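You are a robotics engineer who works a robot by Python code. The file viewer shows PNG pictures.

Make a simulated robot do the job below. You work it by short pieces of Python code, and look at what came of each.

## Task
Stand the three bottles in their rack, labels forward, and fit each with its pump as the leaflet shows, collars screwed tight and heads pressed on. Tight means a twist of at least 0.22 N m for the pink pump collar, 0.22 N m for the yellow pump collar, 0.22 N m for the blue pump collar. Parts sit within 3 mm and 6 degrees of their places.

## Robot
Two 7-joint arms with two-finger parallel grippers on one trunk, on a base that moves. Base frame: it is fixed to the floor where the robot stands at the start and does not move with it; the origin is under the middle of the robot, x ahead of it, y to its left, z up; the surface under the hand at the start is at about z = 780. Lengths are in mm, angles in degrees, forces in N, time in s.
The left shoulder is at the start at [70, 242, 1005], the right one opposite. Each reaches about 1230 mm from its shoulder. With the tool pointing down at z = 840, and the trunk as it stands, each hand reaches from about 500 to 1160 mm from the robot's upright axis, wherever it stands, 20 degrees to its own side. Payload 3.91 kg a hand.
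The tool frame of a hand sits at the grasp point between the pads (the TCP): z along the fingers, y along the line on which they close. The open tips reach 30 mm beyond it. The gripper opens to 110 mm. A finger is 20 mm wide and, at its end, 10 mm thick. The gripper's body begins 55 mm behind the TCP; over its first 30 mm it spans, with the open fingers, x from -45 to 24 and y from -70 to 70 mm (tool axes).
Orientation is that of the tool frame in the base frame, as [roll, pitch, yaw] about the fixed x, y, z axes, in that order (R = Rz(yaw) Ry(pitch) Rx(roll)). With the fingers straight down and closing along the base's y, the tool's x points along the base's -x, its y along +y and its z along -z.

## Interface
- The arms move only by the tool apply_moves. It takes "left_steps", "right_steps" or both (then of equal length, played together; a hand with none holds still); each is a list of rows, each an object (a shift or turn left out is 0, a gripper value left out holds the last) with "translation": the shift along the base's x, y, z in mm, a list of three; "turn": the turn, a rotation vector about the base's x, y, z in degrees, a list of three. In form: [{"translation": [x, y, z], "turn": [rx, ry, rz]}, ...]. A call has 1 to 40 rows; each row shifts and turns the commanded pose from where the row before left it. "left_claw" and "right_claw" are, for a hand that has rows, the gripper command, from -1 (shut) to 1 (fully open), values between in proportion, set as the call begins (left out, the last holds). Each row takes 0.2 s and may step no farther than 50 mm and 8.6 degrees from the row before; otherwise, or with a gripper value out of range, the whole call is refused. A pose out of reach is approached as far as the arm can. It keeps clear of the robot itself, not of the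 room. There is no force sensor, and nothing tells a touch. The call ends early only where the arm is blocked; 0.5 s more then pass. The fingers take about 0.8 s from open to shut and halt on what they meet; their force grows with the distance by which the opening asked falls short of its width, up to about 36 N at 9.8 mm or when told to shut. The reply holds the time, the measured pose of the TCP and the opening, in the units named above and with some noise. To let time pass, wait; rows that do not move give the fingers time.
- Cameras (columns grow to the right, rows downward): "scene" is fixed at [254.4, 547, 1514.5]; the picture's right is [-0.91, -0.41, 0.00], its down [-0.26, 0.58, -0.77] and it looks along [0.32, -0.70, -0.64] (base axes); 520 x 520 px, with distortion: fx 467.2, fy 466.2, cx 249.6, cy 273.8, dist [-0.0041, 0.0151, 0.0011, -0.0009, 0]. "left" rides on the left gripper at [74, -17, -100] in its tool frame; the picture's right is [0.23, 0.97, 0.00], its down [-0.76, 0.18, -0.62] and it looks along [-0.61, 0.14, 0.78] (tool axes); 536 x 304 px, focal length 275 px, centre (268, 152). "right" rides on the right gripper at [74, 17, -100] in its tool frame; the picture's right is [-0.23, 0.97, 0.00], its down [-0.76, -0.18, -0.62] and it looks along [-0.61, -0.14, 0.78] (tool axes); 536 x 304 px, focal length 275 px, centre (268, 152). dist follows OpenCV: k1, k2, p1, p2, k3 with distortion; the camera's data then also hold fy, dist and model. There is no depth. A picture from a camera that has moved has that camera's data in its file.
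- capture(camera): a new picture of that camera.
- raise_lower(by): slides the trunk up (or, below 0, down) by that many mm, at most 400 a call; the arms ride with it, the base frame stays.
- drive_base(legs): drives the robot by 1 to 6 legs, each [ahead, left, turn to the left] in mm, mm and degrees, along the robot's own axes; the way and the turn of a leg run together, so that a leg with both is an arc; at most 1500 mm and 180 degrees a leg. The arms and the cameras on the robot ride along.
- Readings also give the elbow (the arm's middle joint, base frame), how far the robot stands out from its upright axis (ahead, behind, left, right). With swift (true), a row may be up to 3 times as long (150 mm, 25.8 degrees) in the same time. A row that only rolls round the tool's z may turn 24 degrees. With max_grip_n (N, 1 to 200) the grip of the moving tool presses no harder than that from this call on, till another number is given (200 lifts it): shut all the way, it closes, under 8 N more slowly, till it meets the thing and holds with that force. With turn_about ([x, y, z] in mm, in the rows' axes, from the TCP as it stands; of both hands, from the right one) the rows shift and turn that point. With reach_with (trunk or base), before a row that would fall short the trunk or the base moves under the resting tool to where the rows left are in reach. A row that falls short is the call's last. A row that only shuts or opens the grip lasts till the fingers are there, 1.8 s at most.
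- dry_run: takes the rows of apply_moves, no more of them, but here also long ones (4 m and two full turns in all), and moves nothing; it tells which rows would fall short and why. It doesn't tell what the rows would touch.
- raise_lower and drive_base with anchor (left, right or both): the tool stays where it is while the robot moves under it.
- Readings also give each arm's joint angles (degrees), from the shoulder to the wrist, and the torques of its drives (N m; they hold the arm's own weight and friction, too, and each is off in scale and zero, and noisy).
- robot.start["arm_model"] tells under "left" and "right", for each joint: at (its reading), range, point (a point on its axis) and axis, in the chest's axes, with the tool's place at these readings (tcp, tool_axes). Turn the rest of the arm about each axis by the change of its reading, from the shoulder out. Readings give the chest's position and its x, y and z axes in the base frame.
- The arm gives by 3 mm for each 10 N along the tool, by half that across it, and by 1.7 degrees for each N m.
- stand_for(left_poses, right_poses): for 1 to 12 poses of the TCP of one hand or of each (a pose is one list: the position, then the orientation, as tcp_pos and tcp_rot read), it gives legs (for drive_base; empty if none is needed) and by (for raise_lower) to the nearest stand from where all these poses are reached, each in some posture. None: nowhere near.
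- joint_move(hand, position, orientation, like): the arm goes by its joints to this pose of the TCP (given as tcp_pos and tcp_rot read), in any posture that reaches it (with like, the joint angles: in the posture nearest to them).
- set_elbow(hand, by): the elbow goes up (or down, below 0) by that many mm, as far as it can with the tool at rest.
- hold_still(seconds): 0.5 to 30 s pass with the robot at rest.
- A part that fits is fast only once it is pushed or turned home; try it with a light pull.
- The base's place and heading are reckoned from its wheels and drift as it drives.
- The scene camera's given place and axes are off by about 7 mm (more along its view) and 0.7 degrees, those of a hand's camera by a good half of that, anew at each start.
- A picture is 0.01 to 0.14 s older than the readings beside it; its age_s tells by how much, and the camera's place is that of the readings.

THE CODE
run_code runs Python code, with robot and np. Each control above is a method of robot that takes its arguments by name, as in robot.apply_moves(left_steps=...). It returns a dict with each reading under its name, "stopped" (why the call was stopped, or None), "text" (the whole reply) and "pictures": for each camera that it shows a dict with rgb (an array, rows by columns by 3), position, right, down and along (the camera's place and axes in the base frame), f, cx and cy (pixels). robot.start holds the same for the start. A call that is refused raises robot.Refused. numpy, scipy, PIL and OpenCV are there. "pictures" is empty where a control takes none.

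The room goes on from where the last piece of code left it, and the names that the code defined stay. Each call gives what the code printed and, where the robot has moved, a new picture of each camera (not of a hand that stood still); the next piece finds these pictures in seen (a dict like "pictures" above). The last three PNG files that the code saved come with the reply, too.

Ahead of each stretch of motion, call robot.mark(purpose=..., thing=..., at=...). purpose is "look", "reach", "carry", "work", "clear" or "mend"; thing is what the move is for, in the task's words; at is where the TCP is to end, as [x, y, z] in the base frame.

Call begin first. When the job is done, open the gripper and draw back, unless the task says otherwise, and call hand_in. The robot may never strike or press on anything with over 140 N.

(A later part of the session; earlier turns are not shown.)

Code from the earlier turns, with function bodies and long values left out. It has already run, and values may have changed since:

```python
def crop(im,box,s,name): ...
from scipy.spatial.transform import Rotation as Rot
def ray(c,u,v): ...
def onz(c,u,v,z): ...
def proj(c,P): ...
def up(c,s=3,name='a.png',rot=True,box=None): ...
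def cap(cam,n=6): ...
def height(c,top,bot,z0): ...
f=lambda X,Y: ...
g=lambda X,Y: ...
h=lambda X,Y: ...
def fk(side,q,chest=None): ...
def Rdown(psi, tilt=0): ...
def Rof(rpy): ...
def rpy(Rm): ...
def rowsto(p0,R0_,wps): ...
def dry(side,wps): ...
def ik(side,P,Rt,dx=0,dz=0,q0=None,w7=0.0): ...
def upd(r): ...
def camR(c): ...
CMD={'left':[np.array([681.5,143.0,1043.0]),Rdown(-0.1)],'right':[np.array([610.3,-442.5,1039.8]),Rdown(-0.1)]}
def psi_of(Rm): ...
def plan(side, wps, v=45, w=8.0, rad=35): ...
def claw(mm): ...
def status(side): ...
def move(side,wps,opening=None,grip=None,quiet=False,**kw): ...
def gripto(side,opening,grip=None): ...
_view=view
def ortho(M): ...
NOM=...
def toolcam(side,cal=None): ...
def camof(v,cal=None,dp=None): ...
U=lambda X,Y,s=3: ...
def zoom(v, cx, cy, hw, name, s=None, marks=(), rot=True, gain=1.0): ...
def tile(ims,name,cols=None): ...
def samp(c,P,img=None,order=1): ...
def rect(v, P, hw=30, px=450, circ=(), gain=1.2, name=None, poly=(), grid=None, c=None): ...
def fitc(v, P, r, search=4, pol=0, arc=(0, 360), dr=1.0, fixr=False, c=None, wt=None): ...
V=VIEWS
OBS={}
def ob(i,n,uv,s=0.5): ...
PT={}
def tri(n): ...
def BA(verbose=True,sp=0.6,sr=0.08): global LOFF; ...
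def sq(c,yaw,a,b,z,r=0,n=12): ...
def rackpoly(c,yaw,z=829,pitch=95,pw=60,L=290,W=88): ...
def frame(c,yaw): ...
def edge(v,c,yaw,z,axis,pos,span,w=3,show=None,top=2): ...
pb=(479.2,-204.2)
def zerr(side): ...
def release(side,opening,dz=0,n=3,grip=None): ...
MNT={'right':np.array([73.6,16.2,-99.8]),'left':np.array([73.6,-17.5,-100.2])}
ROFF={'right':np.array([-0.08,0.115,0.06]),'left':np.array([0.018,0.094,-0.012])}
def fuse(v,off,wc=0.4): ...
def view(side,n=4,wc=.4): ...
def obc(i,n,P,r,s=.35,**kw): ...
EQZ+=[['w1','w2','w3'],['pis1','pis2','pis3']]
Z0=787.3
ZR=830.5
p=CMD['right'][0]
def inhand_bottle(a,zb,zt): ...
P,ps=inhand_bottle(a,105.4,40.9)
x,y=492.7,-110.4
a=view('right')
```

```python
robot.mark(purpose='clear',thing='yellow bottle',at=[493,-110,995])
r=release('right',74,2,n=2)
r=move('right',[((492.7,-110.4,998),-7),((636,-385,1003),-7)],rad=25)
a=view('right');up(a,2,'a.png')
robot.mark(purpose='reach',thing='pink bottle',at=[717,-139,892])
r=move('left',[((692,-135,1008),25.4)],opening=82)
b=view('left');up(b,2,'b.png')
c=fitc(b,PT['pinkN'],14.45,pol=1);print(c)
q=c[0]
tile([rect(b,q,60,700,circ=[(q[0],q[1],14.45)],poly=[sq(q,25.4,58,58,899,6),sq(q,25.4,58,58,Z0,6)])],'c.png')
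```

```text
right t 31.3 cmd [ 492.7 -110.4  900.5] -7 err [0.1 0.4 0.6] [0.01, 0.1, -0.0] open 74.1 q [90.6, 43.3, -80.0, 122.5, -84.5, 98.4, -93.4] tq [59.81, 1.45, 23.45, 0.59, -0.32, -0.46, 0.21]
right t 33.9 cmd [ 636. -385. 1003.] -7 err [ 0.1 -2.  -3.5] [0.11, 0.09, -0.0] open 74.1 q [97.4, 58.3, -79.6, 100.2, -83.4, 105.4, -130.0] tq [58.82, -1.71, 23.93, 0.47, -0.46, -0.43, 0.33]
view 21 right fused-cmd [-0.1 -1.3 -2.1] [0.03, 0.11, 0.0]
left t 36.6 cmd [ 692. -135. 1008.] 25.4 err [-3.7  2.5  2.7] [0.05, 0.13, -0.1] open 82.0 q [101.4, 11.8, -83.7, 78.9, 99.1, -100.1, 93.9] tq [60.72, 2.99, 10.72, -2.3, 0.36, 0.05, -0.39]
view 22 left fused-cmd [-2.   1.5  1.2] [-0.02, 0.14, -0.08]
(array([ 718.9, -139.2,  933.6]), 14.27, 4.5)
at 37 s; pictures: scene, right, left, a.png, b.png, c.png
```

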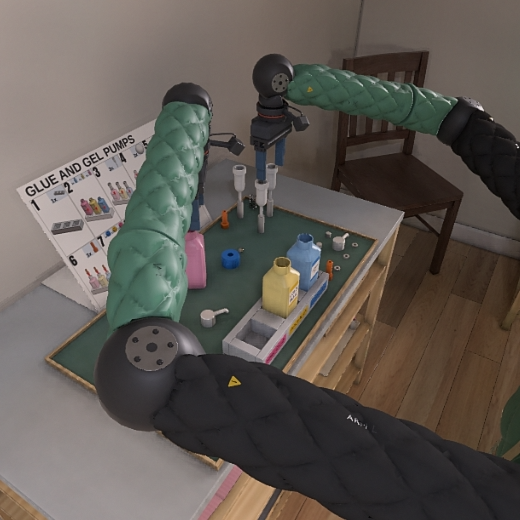

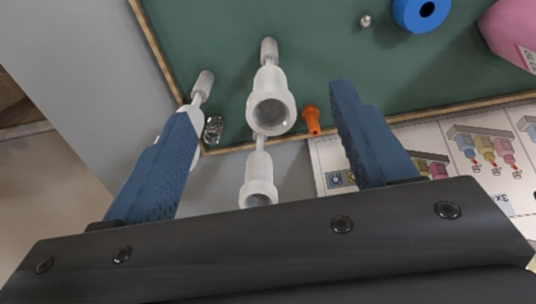

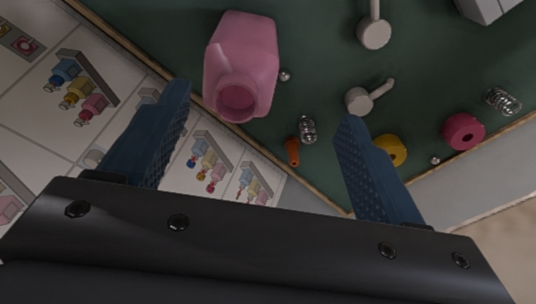

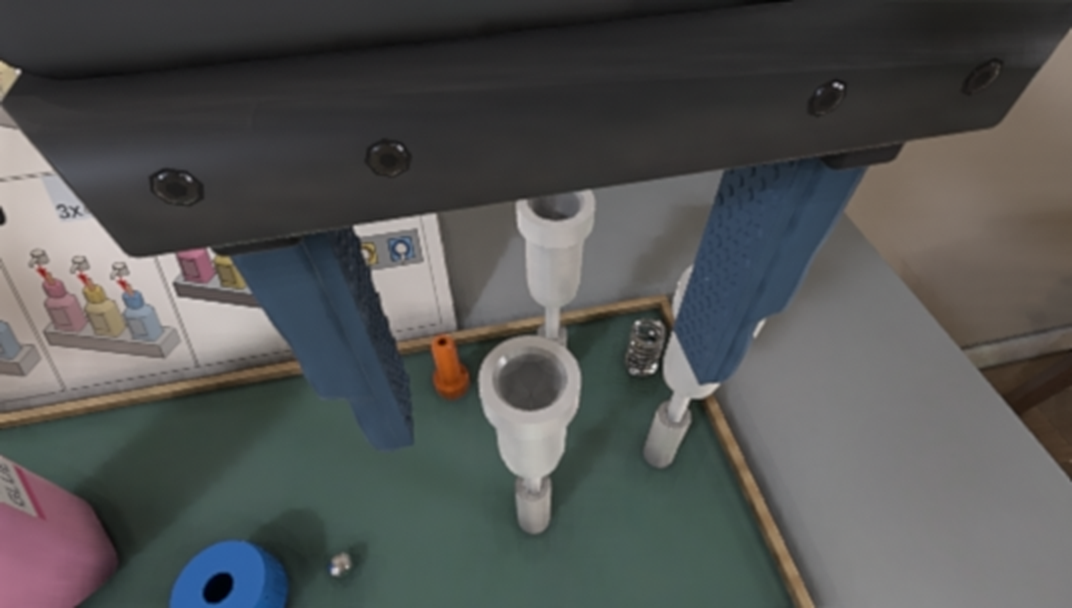

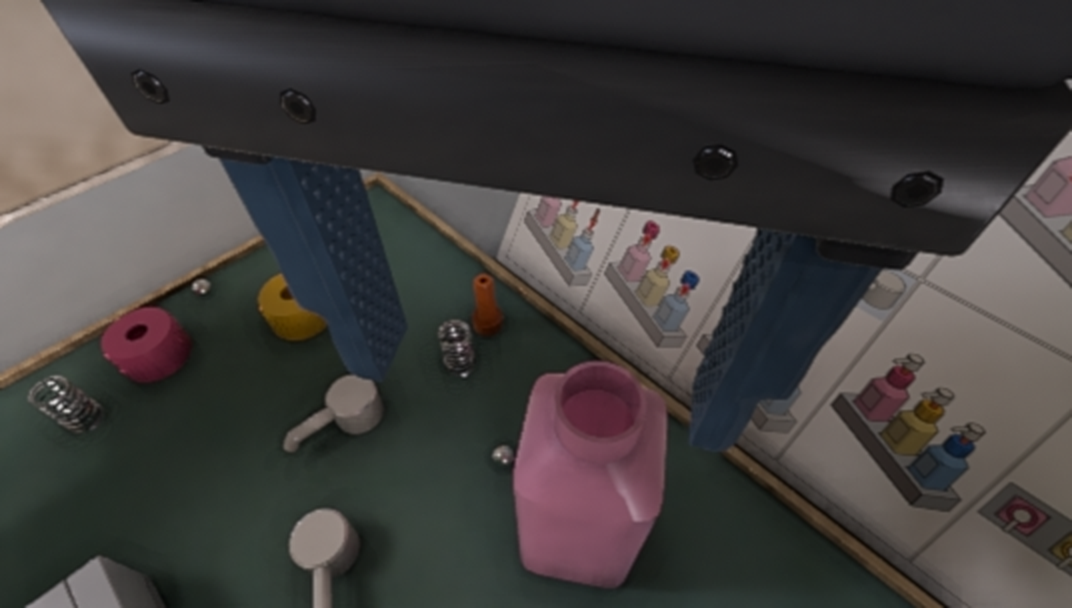

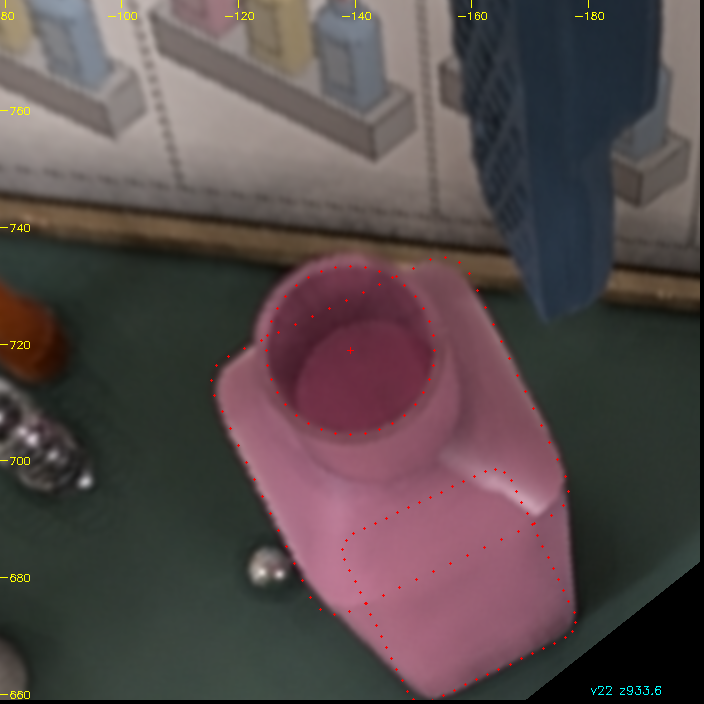

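```python
for n,p in {'ball1':(201,286),'ball2':(503,455),'pinkC':(136,331),'pis1':(484,281),'fr1':(378,173)}.items(): ob(22,n,U(*p,2),.5 if n!='fr1' else 1)
obc(22,'pinkN',(718.9,-139.2,933.6),14.3,pol=1)
ob(5,'pinkC',(90+296/5,260+619/5),.4);ob(5,'pis1',h(145,610),.4)
for n,p in {'ball3':(340,565),'bluC':(218,587),'pis2':(442,342)}.items(): ob(21,n,U(*p,2))
print(fitc(V[21],PT['body2'],16,pol=-1,arc=(-100,100)));print(fitc(V[21],PT['body2'],11,pol=1))
ob(19,'yelC',U(72,387));ob(19,'pis3',U(1519,683));ob(19,'w1',U(1549,727),.7)
b2=PT['body2']
tile([rect(V[21],b2,25,600,gain=1),rect(V[21],(b2[0],b2[1],923),25,600,gain=1)],'a.png')
BA(1,sp=1.5)
for i in sorted({i for i,_ in OBS}):
    v=V[i]
    if i<2 or v['side']=='scene': continue
    P=v['cmd'][0]+v['dp'][:3];Rc=ortho(camR(v))@NOM[v['side']][1].T
    print(i,len([1 for j,_ in OBS if j==i]),'cmd',v['cmd0'][0]-P,'read',v['tcp']-P,'cam',v['position']-Rc@MNT[v['side']]-P)
```

```text
22 pinkN (array([ 718.9, -139.2,  933.6]), 14.26, 4.5)
(array([ 659.9, -387.3,  935.3]), 17.26, 9.4)
(array([ 658. , -387. ,  935.3]), 11.05, 7.6)
cost 17.4 n 317 fw 9.19 left off [-0.42, -0.13, -0.06, 0.03, -0.01, -0.04]
right [-2.39, 3.31, 2.99, -0.3, 0.04, -0.43]
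left [1.16, 0.35, 0.57, 0.02, -0.24, 0.09]
scene [1.13, -1.49, -10.58, 0.49, 0.33, 0.88]
{'ball1': [684.5, 186.7, 792.9], 'ball2': [723.8, -80.6, 792.9], 'ball3': [668.0, -286.2, 793.0], 'bluC': [671.3, -235.2, 812.2], 'blueN': [547.0, -385.3, 933.4], 'blueN2': [569.0, -431.2, 933.5], 'body1': [739.6, -428.4, 934.9], 'body2': [659.5, -388.2, 934.8], 'body3': [669.1, -469.3, 934.9], 'fr1': [859.8, 184.9, 791.9], 'pinkC': [632.5, 161.4, 812.3], 'pinkN': [718.9, -139.2, 933.5], 'pis1': [795.8, -5.1, 835.0], 'pis2': [755.4, -366.9, 835.0], 'pis3': [440.5, -282.0, 835.1], 'w1': [430.5, -324.2, 788.7], 'w2': [423.4, -378.6, 788.7], 'w3': [416.6, -433.4, 788.7], 'yelC': [716.8, 110.3, 812.2], 'yelN': [564.7, -289.9, 933.5]}
2 6 cmd [0.6 0.8 0.2] read [-1.   1.3  0.2] cam [0.3 0.5 0.4]
3 4 cmd [0.1 0.7 0.1] read [-0.1  0.1 -0. ] cam [ 0.3 -0.2  1.7]
4 3 cmd [-0.3 -1.2 -0.9] read [0.2 0.6 0.2] cam [-0.   0.8 -0.1]
6 2 cmd [-0.3 -2.9 -0.7] read [-0.1 -1.  -0.3] cam [ 1.  -0.4 -0.8]
8 2 cmd [ 0.6 -1.1 -1.2] read [ 0.1  0.2 -0.8] cam [-1.1 -1.9 -1.1]
10 1 cmd [ 1.3 -1.4 -0.7] read [-0.3  0.1  0.3] cam [0.2 0.1 0.1]
11 5 cmd [ 0.3  0.8 -1.5] read [ 1.5  0.9 -0.7] cam [ 0.9  0.2 -1.2]
12 3 cmd [ 0.   0.3 -0.7] read [0.2 0.7 0.3] cam [ 0.1 -0.3 -0.3]
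13 3 cmd [ 0.6 -0.6 -1.7] read [-0.6  0.6 -0.7] cam [ 0.5  1.1 -0.8]
16 6 cmd [ 0.1 -1.7 -2.5] read [-1.3 -0.6  0.3] cam [-0.4 -0.8  0.2]
17 1 cmd [-0.6 -0.8 -2.3] read [-1.4 -0.3  0.7] cam [-0.8 -1.4  0.4]
18 3 cmd [ 0.1 -1.4 -2.2] read [-0.7  0.1  0.6] cam [-1.2 -1.   1.3]
19 3 cmd [ 1.4 -1.1 -0.5] read [ 0.4 -0.6 -0.1] cam [-0.8 -1.1 -0.3]
21 3 cmd [0.3 2.3 2.7] read [ 0.4  0.3 -0.8] cam [-0.4 -0.  -0.7]
22 6 cmd [ 2.4 -1.2 -1.4] read [-1.3  1.3  1.3] cam [-0.3  1.1 -0.5]
at 37 s; pictures: a.png
```

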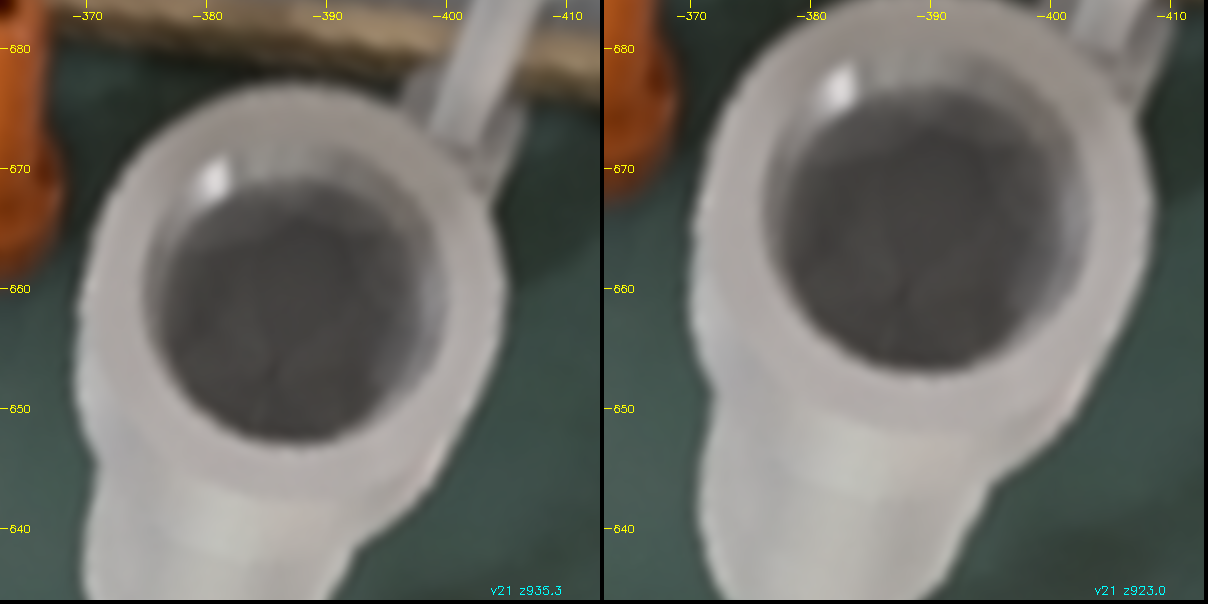

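```python
def fuse(v,off,wc=0.1):
    P,Rm=v['cmd0'];side=v['side']
    Rc=ortho(camR(v))@NOM[side][1].T
    Pc=v['position']-Rc@MNT[side]
    Pf=wc*(P+off)+(1-wc)*(.5*v['tcp']+.5*Pc)
    rv=lambda A:Rot.from_matrix(A@Rm.T).as_rotvec(degrees=True)
    rf=.25*ROFF[side]+.75*(.5*rv(v['R'])+.5*rv(Rc))
    v['cmd']=(Pf,Rot.from_rotvec(rf,degrees=True).as_matrix()@Rm);v.pop('dp',None)
    return Pf-P,rf
for v in V[2:]:
    if v['side']!='scene': fuse(v,np.zeros(3),0 if v['id']==15 else .1)
def view(side,n=4,wc=.1,rebase=True):
    c=_view(side,n)
    if side!='scene':
        c['cmd0']=(CMD[side][0].copy(),CMD[side][1].copy());d,rf=fuse(c,np.zeros(3),wc)
        print('view',c['id'],side,'at',c['cmd'][0],'fused-cmd',d,rf.round(2).tolist())
        if rebase: CMD[side][0]=c['cmd'][0].copy()
    return c
BA(1)
CMD['left'][0]=V[22]['cmd'][0].copy();CMD['right'][0]=V[21]['cmd'][0].copy()
q=PT['pinkN']
r=move('left',[((q[0]-2,q[1],975),25.2),((q[0],q[1],944),25.2,25)])
a=view('left')
c=fitc(a,q,14.35,pol=1);print(c)
b=c[0]
tile([rect(a,b,50,600,circ=[(b[0],b[1],14.45)],poly=[sq(b,25.2,58,58,899,6),sq(b,25.2,58,58,Z0,6)],gain=1.6)],'a.png')
if c[2]>3.5 and np.linalg.norm(b[:2]-q[:2])<3:
    r=move('left',[((b[0],b[1],892.5),25.2,25)])
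    r=gripto('left',0,grip=28)
    a=view('left');up(a,2,'b.png')
```

```text
cost 24.8 n 317 fw 9.19 left off [-0.45, -0.61, -0.33, 0.03, -0.0, -0.04]
right [-2.47, 3.31, 2.7, -0.29, 0.14, -0.44]
left [0.98, 0.42, 0.47, 0.04, -0.15, 0.12]
scene [1.02, -2.75, -12.29, 0.45, 0.32, 0.89]
{'ball1': [683.6, 185.9, 793.2], 'ball2': [722.7, -81.0, 793.3], 'ball3': [667.4, -286.1, 793.3], 'bluC': [670.7, -235.1, 812.6], 'blueN': [546.7, -385.0, 933.5], 'blueN2': [568.6, -431.1, 933.5], 'body1': [738.9, -428.0, 935.2], 'body2': [659.0, -387.9, 935.1], 'body3': [668.5, -468.8, 935.1], 'fr1': [858.8, 184.1, 792.0], 'pinkC': [631.8, 160.7, 812.6], 'pinkN': [718.0, -139.1, 933.5], 'pis1': [794.5, -5.6, 835.6], 'pis2': [754.4, -366.6, 835.6], 'pis3': [440.3, -281.7, 835.8], 'w1': [430.3, -323.7, 789.6], 'w2': [423.3, -377.9, 789.6], 'w3': [416.6, -432.5, 789.6], 'yelC': [715.9, 109.6, 812.6], 'yelN': [564.2, -290.4, 933.5]}
left t 37.7 cmd [ 718.  -139.1  944. ] 25.2 err [1.2 0.2 0.5] [0.05, 0.13, 0.1] open 82.0 q [97.8, 10.4, -86.1, 75.8, 95.8, -96.7, 91.3] tq [62.95, 2.83, 10.64, -1.23, 0.21, 0.16, -0.42]
view 23 left at [ 719.  -139.6  945. ] fused-cmd [ 0.9 -0.4  1. ] [-0.0, 0.15, 0.05]
(array([ 719.1, -137.5,  933.5]), 14.44, 3.8)
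left t 38.9 cmd [ 719.1 -137.5  892.5] 25.2 err [-0.3 -0.3 -0.8] [0.01, 0.22, 0.1] open 82.0 q [94.7, 11.1, -87.7, 77.3, 93.5, -93.8, 91.8] tq [63.09, 2.33, 11.11, -1.31, 0.26, 0.16, -0.44]
left t 40.6 cmd [ 719.1 -137.5  892.5] 25.2 err [-0.5 -0.  -0.3] [0.23, 0.22, -0.0] open 57.4 q [94.7, 11.1, -87.7, 77.3, 93.4, -94.0, 91.8] tq [62.17, 1.75, 11.36, -1.24, 0.34, 0.14, -0.44]
view 24 left at [ 719.  -137.2  892.2] fused-cmd [-0.1  0.3 -0.3] [0.18, 0.2, -0.01]
at 41 s; pictures: scene, left, a.png, b.png
```

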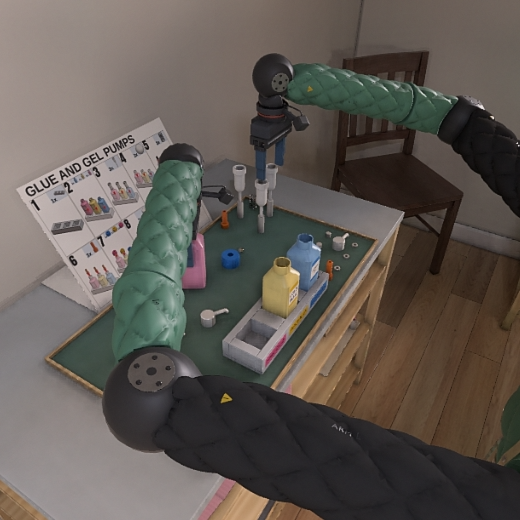

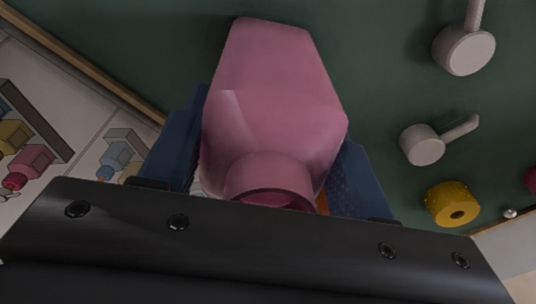

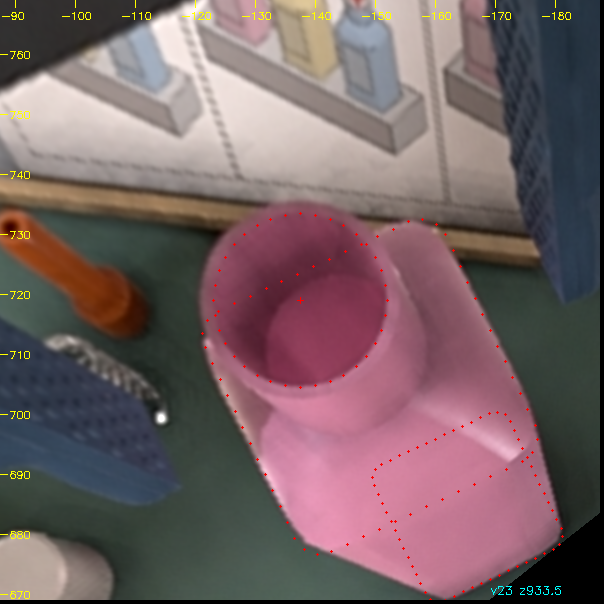

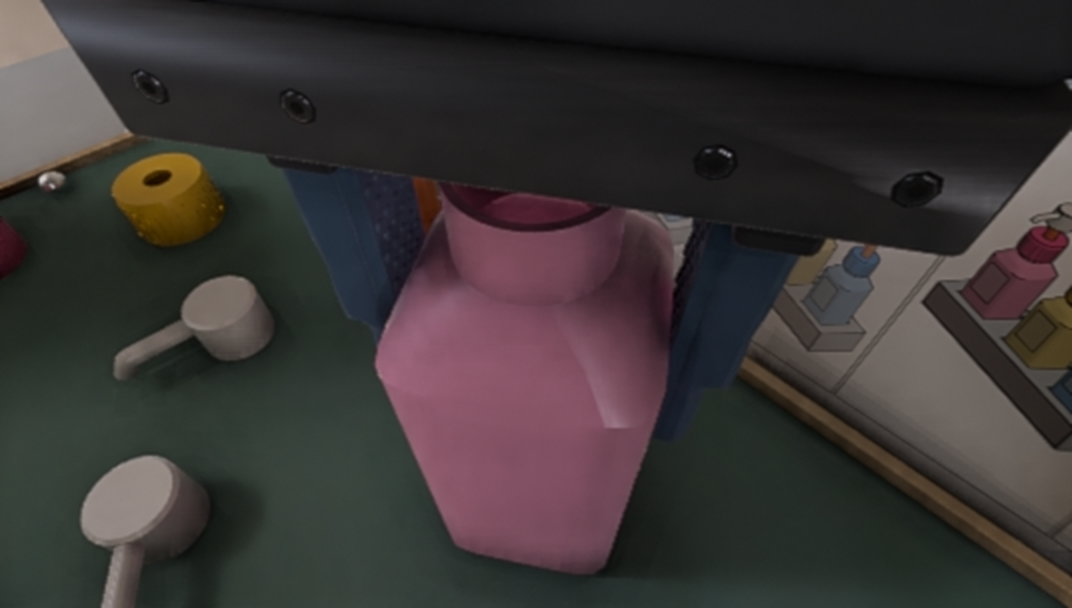

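```python
robot.mark(purpose='carry',thing='pink bottle',at=[503,-16,900])
p=CMD['left'][0]
r=move('left',[((p[0]-1,p[1]+1,945),25.2,35),((600,-20,965),-60),((508,-15,957),-97),((503.2,-16,942),-97,20)],rad=30)
a=view('left');up(a,3,'b.png')
P,ps=inhand_bottle(a,104.9,41.3)
rk=np.array([491.6,-110.2])
tile([rect(a,(503,-16,ZR),65,750,poly=rackpoly(rk,-7,ZR),gain=1.5),rect(a,(503,-16,P[2]-104.9),45,750,poly=[sq(P,-7,58,58,P[2]-104.9,6)],gain=1.5)],'a.png');
```

```text
left t 44.6 cmd [503.2 -16.  942. ] -97 err [ 1.1 -1.2 -0.8] [0.09, -0.11, -0.2] open 57.4 q [93.4, 29.2, -79.1, 115.1, 97.4, -100.0, -10.3] tq [51.49, 2.34, 10.92, -2.28, 0.29, 0.01, -0.44]
view 25 left at [503.9 -17.1 941.3] fused-cmd [ 0.7 -1.1 -0.7] [0.08, -0.09, -0.12]
TCP [503.9 -17.1 941.3] -97.12 bottom near edge [(-28.5, 105), (-25.95, 6)] neck [ 1.1  1.8 41.3]
at 45 s; pictures: scene, left, b.png, a.png
```

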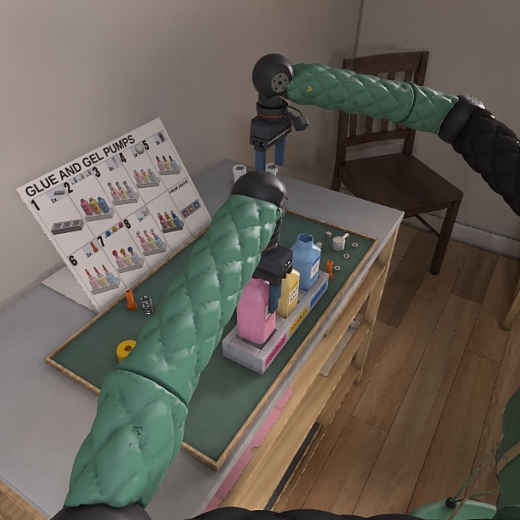

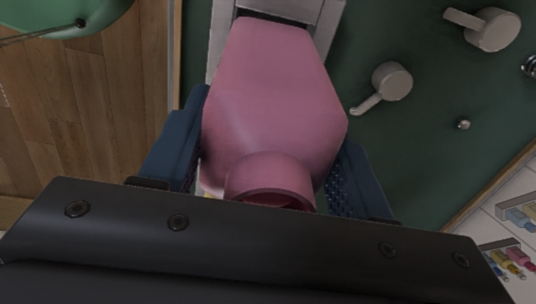

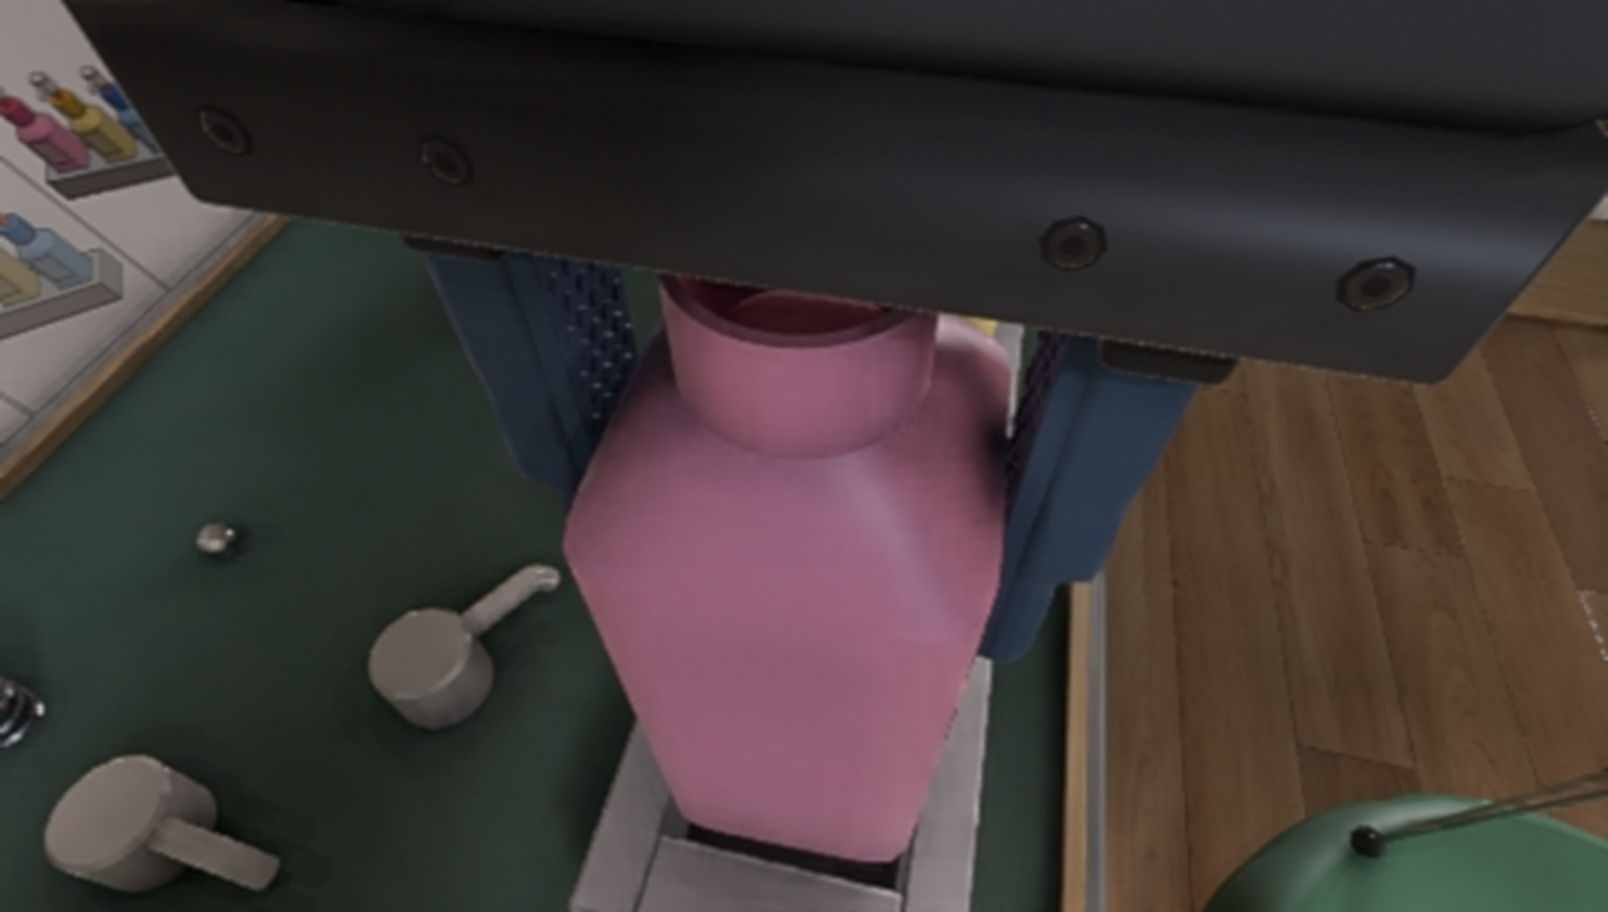

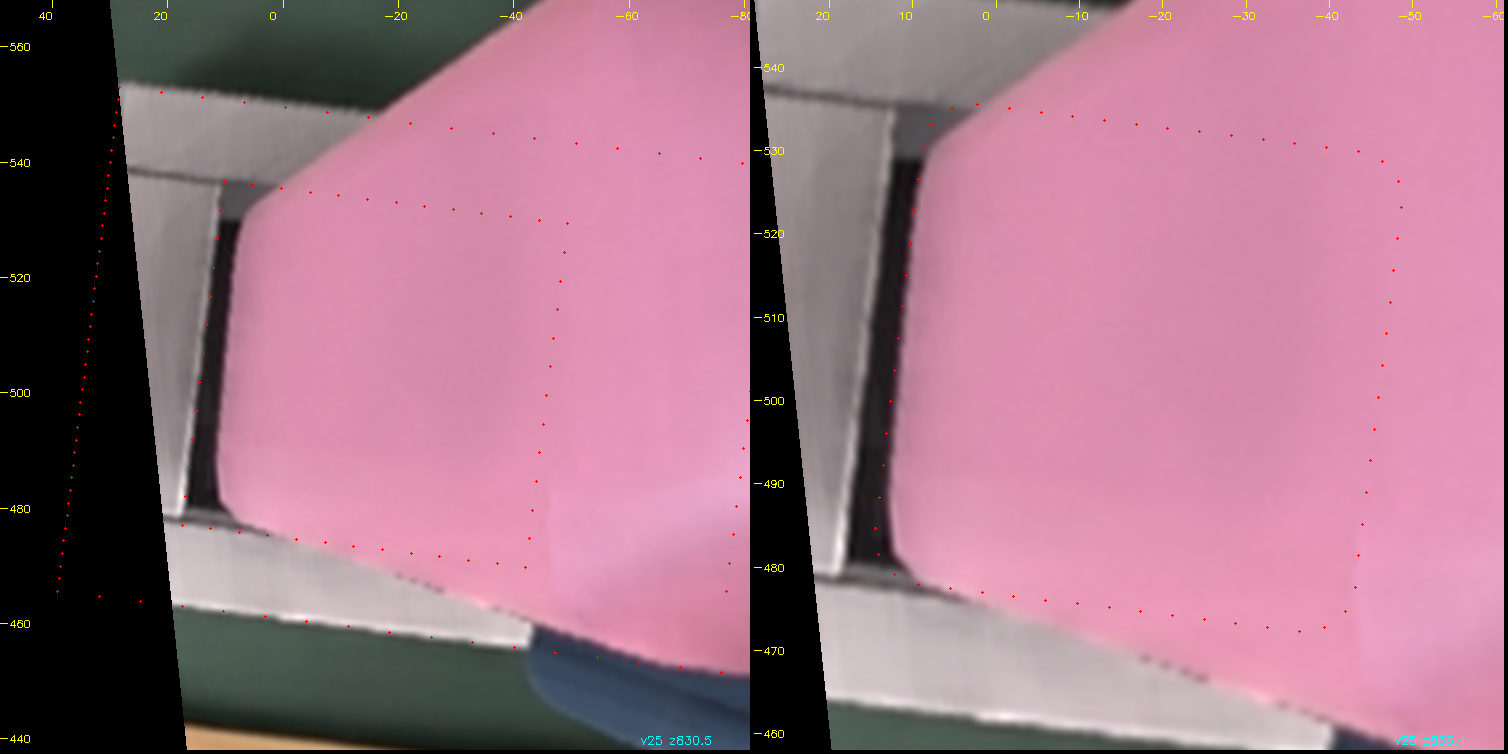

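```python
x,y=503.7,-15.7
r=move('left',[((x,y,938.5),-97,8),((x,y,927),-97,8)],rad=2)
if zerr('left')<2.8:
    r=move('left',[((x,y,905),-97,14),((x,y,898),-97,5)],rad=2)
a=view('left',rebase=False);up(a,2,'b.png')
```

```text
left t 45.5 cmd [503.7 -15.7 927. ] -97 err [-1.5 -0.1  5.2] [0.26, -0.33, -0.2] open 57.4 q [92.8, 29.4, -79.5, 115.3, 96.5, -99.6, -10.4] tq [43.67, 0.37, 7.11, -0.36, 0.96, 0.36, -0.32]
view 26 left at [503.3 -16.1 932.4] fused-cmd [-0.4 -0.4  5.4] [0.19, -0.24, -0.15]
at 46 s; pictures: scene, left, b.png
```

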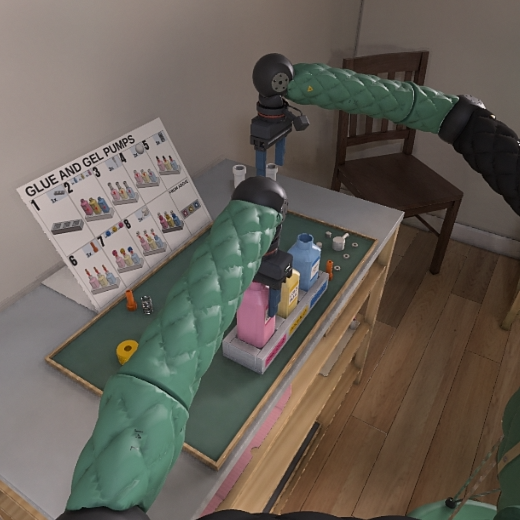

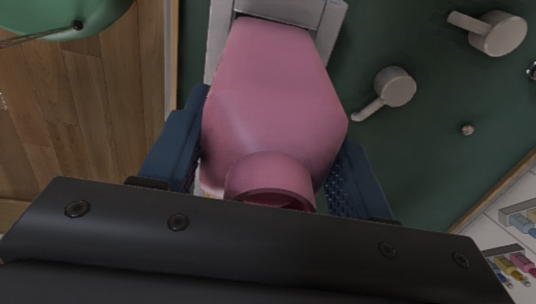

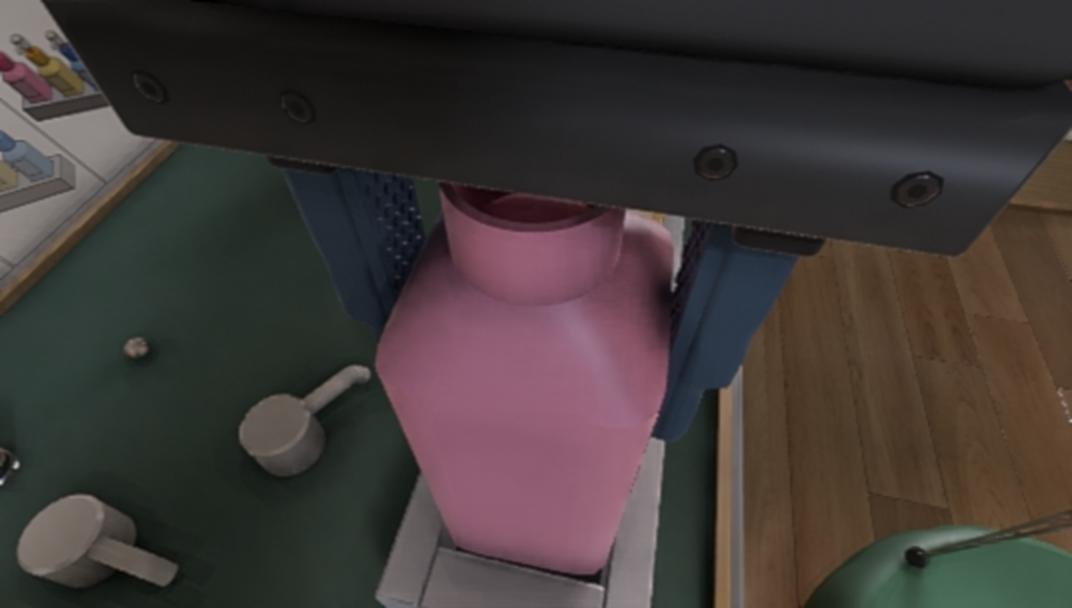

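```python
for a in(V[25],V[26]):
    P=a['cmd'][0];zb=P[2]-104.9
    print(a['id'],P)
    print(' bottle bottom near edge',[edge(a,P,-7,zb,'y',28,sp,top=1) for sp in((-20,-12),(-4,4),(12,20))])
    print(' pocket near edge',[edge(a,P,-7,ZR,'y',31.5,sp,top=2,w=2) for sp in((-20,-12),(-4,4),(12,20))])
    print(' seams',edge(a,P,-7,ZR,'x',29.5,(33,42)),edge(a,P,-7,ZR,'x',-29,(32,36)),'outer',edge(a,P,-7,ZR,'x',45,(10,40),top=1),edge(a,P,-7,ZR,'x',-44,(0,30),top=1))
    print(' shoulders',edge(a,P,-7,P[2]+6,'x',29,(5,18)),edge(a,P,-7,P[2]+6,'x',-29,(5,18)))
a=V[26];P=a['cmd'][0]
tile([rect(a,(503,-5,ZR),50,750,poly=rackpoly(rk,-7,ZR)+[sq(P,-7,58,58,P[2]-104.9,6)],gain=1.8),rect(a,(503,-16,P[2]+6),50,750,poly=[sq(P,-7,58,58,P[2]+6,6)],gain=1.8)],'a.png');
s=view('scene',6);zoom(s,255,335,35,'b.png');
```

```text
25 [503.9 -17.1 941.3]
 bottle bottom near edge [[(27.9, -130)], [(28.5, -125)], [(28.85, -128)]]
 pocket near edge [[(31.15, 160), (32.3, -61)], [(31.2, 120), (32.35, -38)], [(31.25, 115), (32.45, -23)]]
 seams [(28.2, -57), (29.45, 50)] [(-29.25, 137), (-29.8, 114)] outer [(44.1, -79)] [(-44.9, 139)]
 shoulders [(29.9, -90), (30.95, 11)] [(-29.1, 142), (-26.9, 7)]
26 [503.3 -16.1 932.4]
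 bottle bottom near edge [[(29.6, 122)], [(29.75, 110)], [(29.8, 101)]]
 pocket near edge [[(30.25, 123), (31.4, -30)], [(30.4, 110), (31.4, -31)], [(30.45, 104), (31.45, -39)]]
 seams [(28.35, -60), (29.6, 50)] [(-29.5, 127), (-30.7, -121)] outer [(44.15, -80)] [(-44.75, 146)]
 shoulders [(30.0, -89), (31.0, 11)] [(-29.05, 138), (-26.85, 8)]
at 46 s; pictures: a.png, b.png
```

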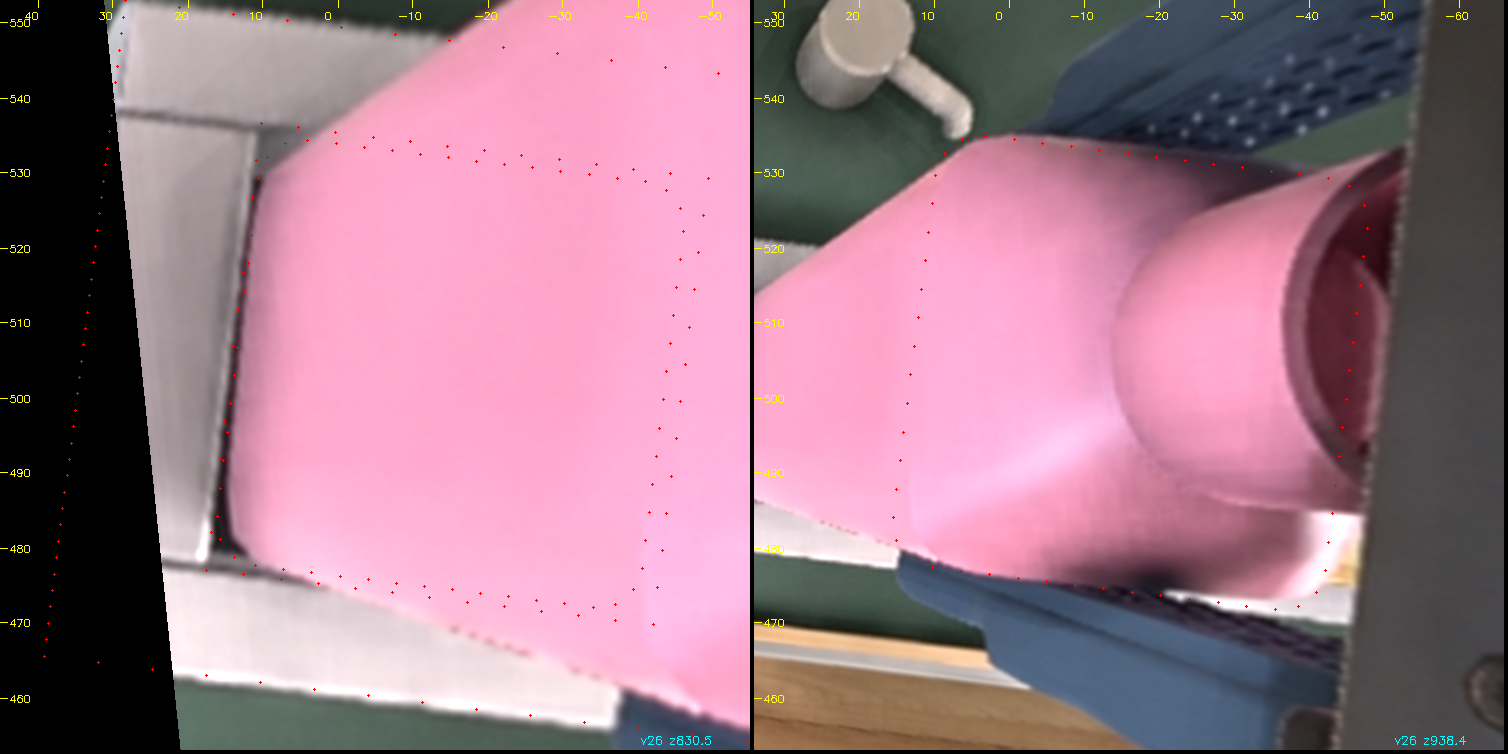

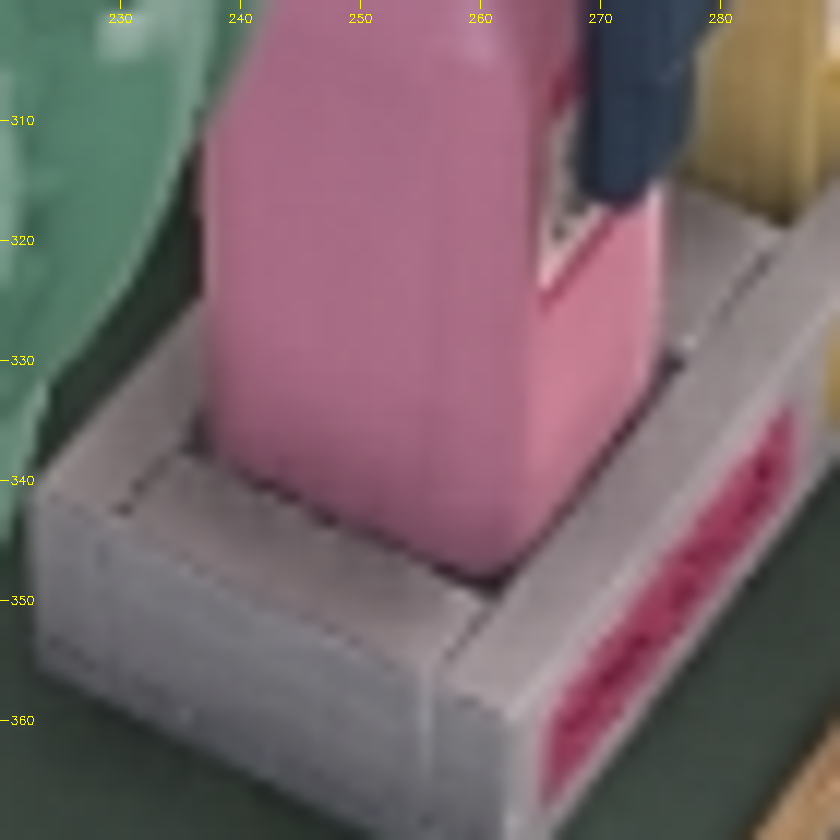

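```python
robot.mark(purpose='mend',thing='pink bottle',at=[502,-16,900])
x,y=502.2,-15.6
r=move('left',[((503,y,934.5),-97,8),((x,y,934.5),-97,2),((x,y,926),-97,5)],rad=1)
if zerr('left')<2.8:
    robot.mark(purpose='carry',thing='pink bottle',at=[502,-16,900])
    r=move('left',[((x,y,905),-97,14),((x,y,898),-97,5)],rad=2)
a=view('left',rebase=False);up(a,2,'b.png')
```

```text
left t 46.8 cmd [502.2 -15.6 926. ] -97 err [-0.9  0.4  1.6] [-0.1, -0.79, -0.2] open 57.4 q [92.4, 29.6, -79.6, 116.0, 95.6, -99.2, -10.2] tq [49.13, 1.56, 10.09, -0.75, 1.86, 0.02, -0.34]
left t 47.8 cmd [502.2 -15.6 898. ] -97 err [ 0.2 -0.6  2. ] [-0.08, -0.6, -0.4] open 57.4 q [90.6, 29.8, -80.7, 116.4, 93.5, -98.1, -10.3] tq [47.42, 1.45, 8.65, -0.28, 1.49, -0.28, -0.33]
view 28 left at [501.9 -16.2 900.1] fused-cmd [-0.3 -0.6  2.1] [-0.01, -0.43, -0.25]
at 48 s; pictures: scene, left, b.png
```

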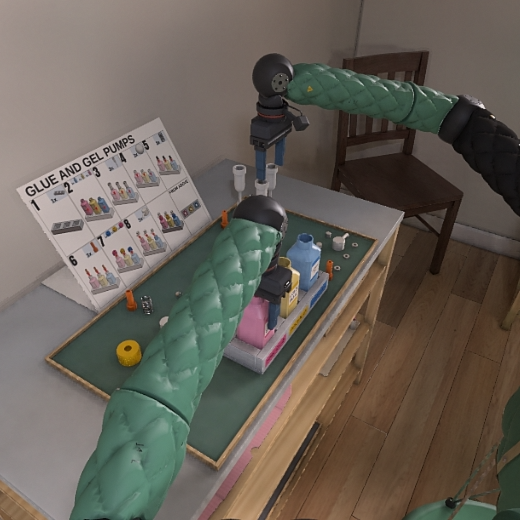

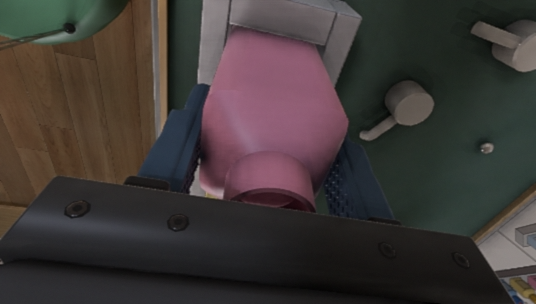

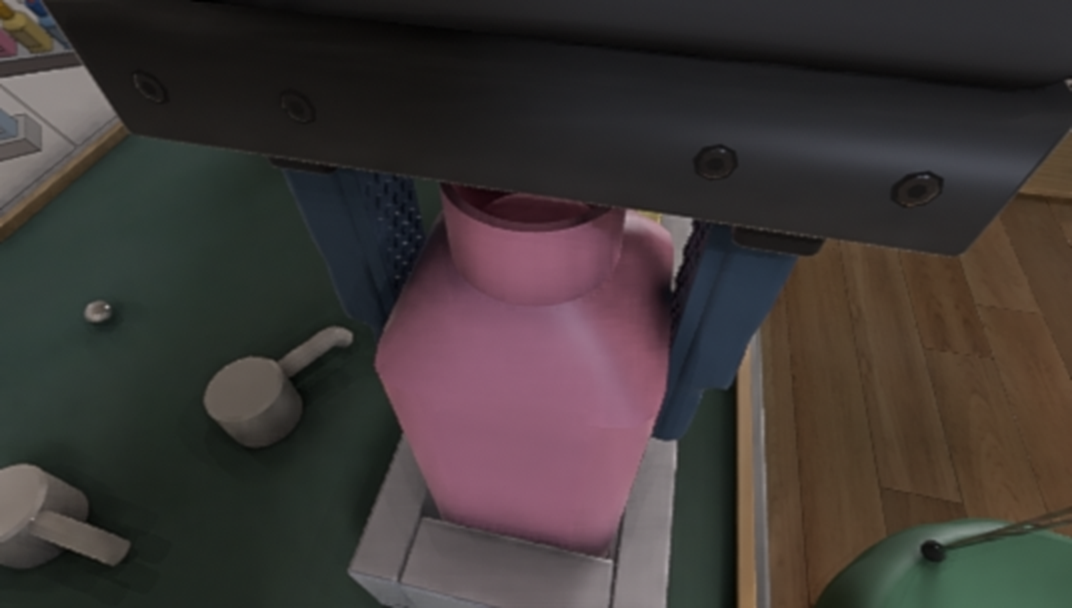

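```python
robot.mark(purpose='clear',thing='pink bottle',at=[684,195,930])
r=release('left',76,2,n=2)
r=move('left',[((502.2,-15.6,998),-97),((670,170,985),-97),((684,196,925),-97)],rad=30)
a=view('left');up(a,2,'a.png')
b=view('right');up(b,2,'b.png')
s=view('scene',8);zoom(s,275,300,75,'c.png');
```

```text
left t 48.4 cmd [502.2 -15.6 900. ] -97 err [0.4 1.9 0.2] [-0.12, -0.19, 0.2] open 75.8 q [90.6, 29.9, -80.5, 116.4, 94.0, -98.1, -10.0] tq [50.26, 1.12, 10.74, -1.5, 0.38, 0.03, -0.42]
left t 50.8 cmd [684. 196. 925.] -97 err [-1.3 -0.2 -0.1] [-0.11, -0.09, 0.1] open 75.8 q [93.1, 42.8, -82.4, 97.6, 93.2, -98.9, -41.6] tq [54.08, 1.38, 11.31, -1.07, 0.18, 0.08, -0.43]
view 29 left at [682.7 195.8 925.1] fused-cmd [-1.3 -0.2  0.1] [-0.05, -0.06, 0.05]
view 30 right at [ 636.7 -386.8 1000.2] fused-cmd [1.  0.2 0.4] [0.01, 0.09, -0.01]
at 51 s; pictures: scene, left, a.png, b.png, c.png
```

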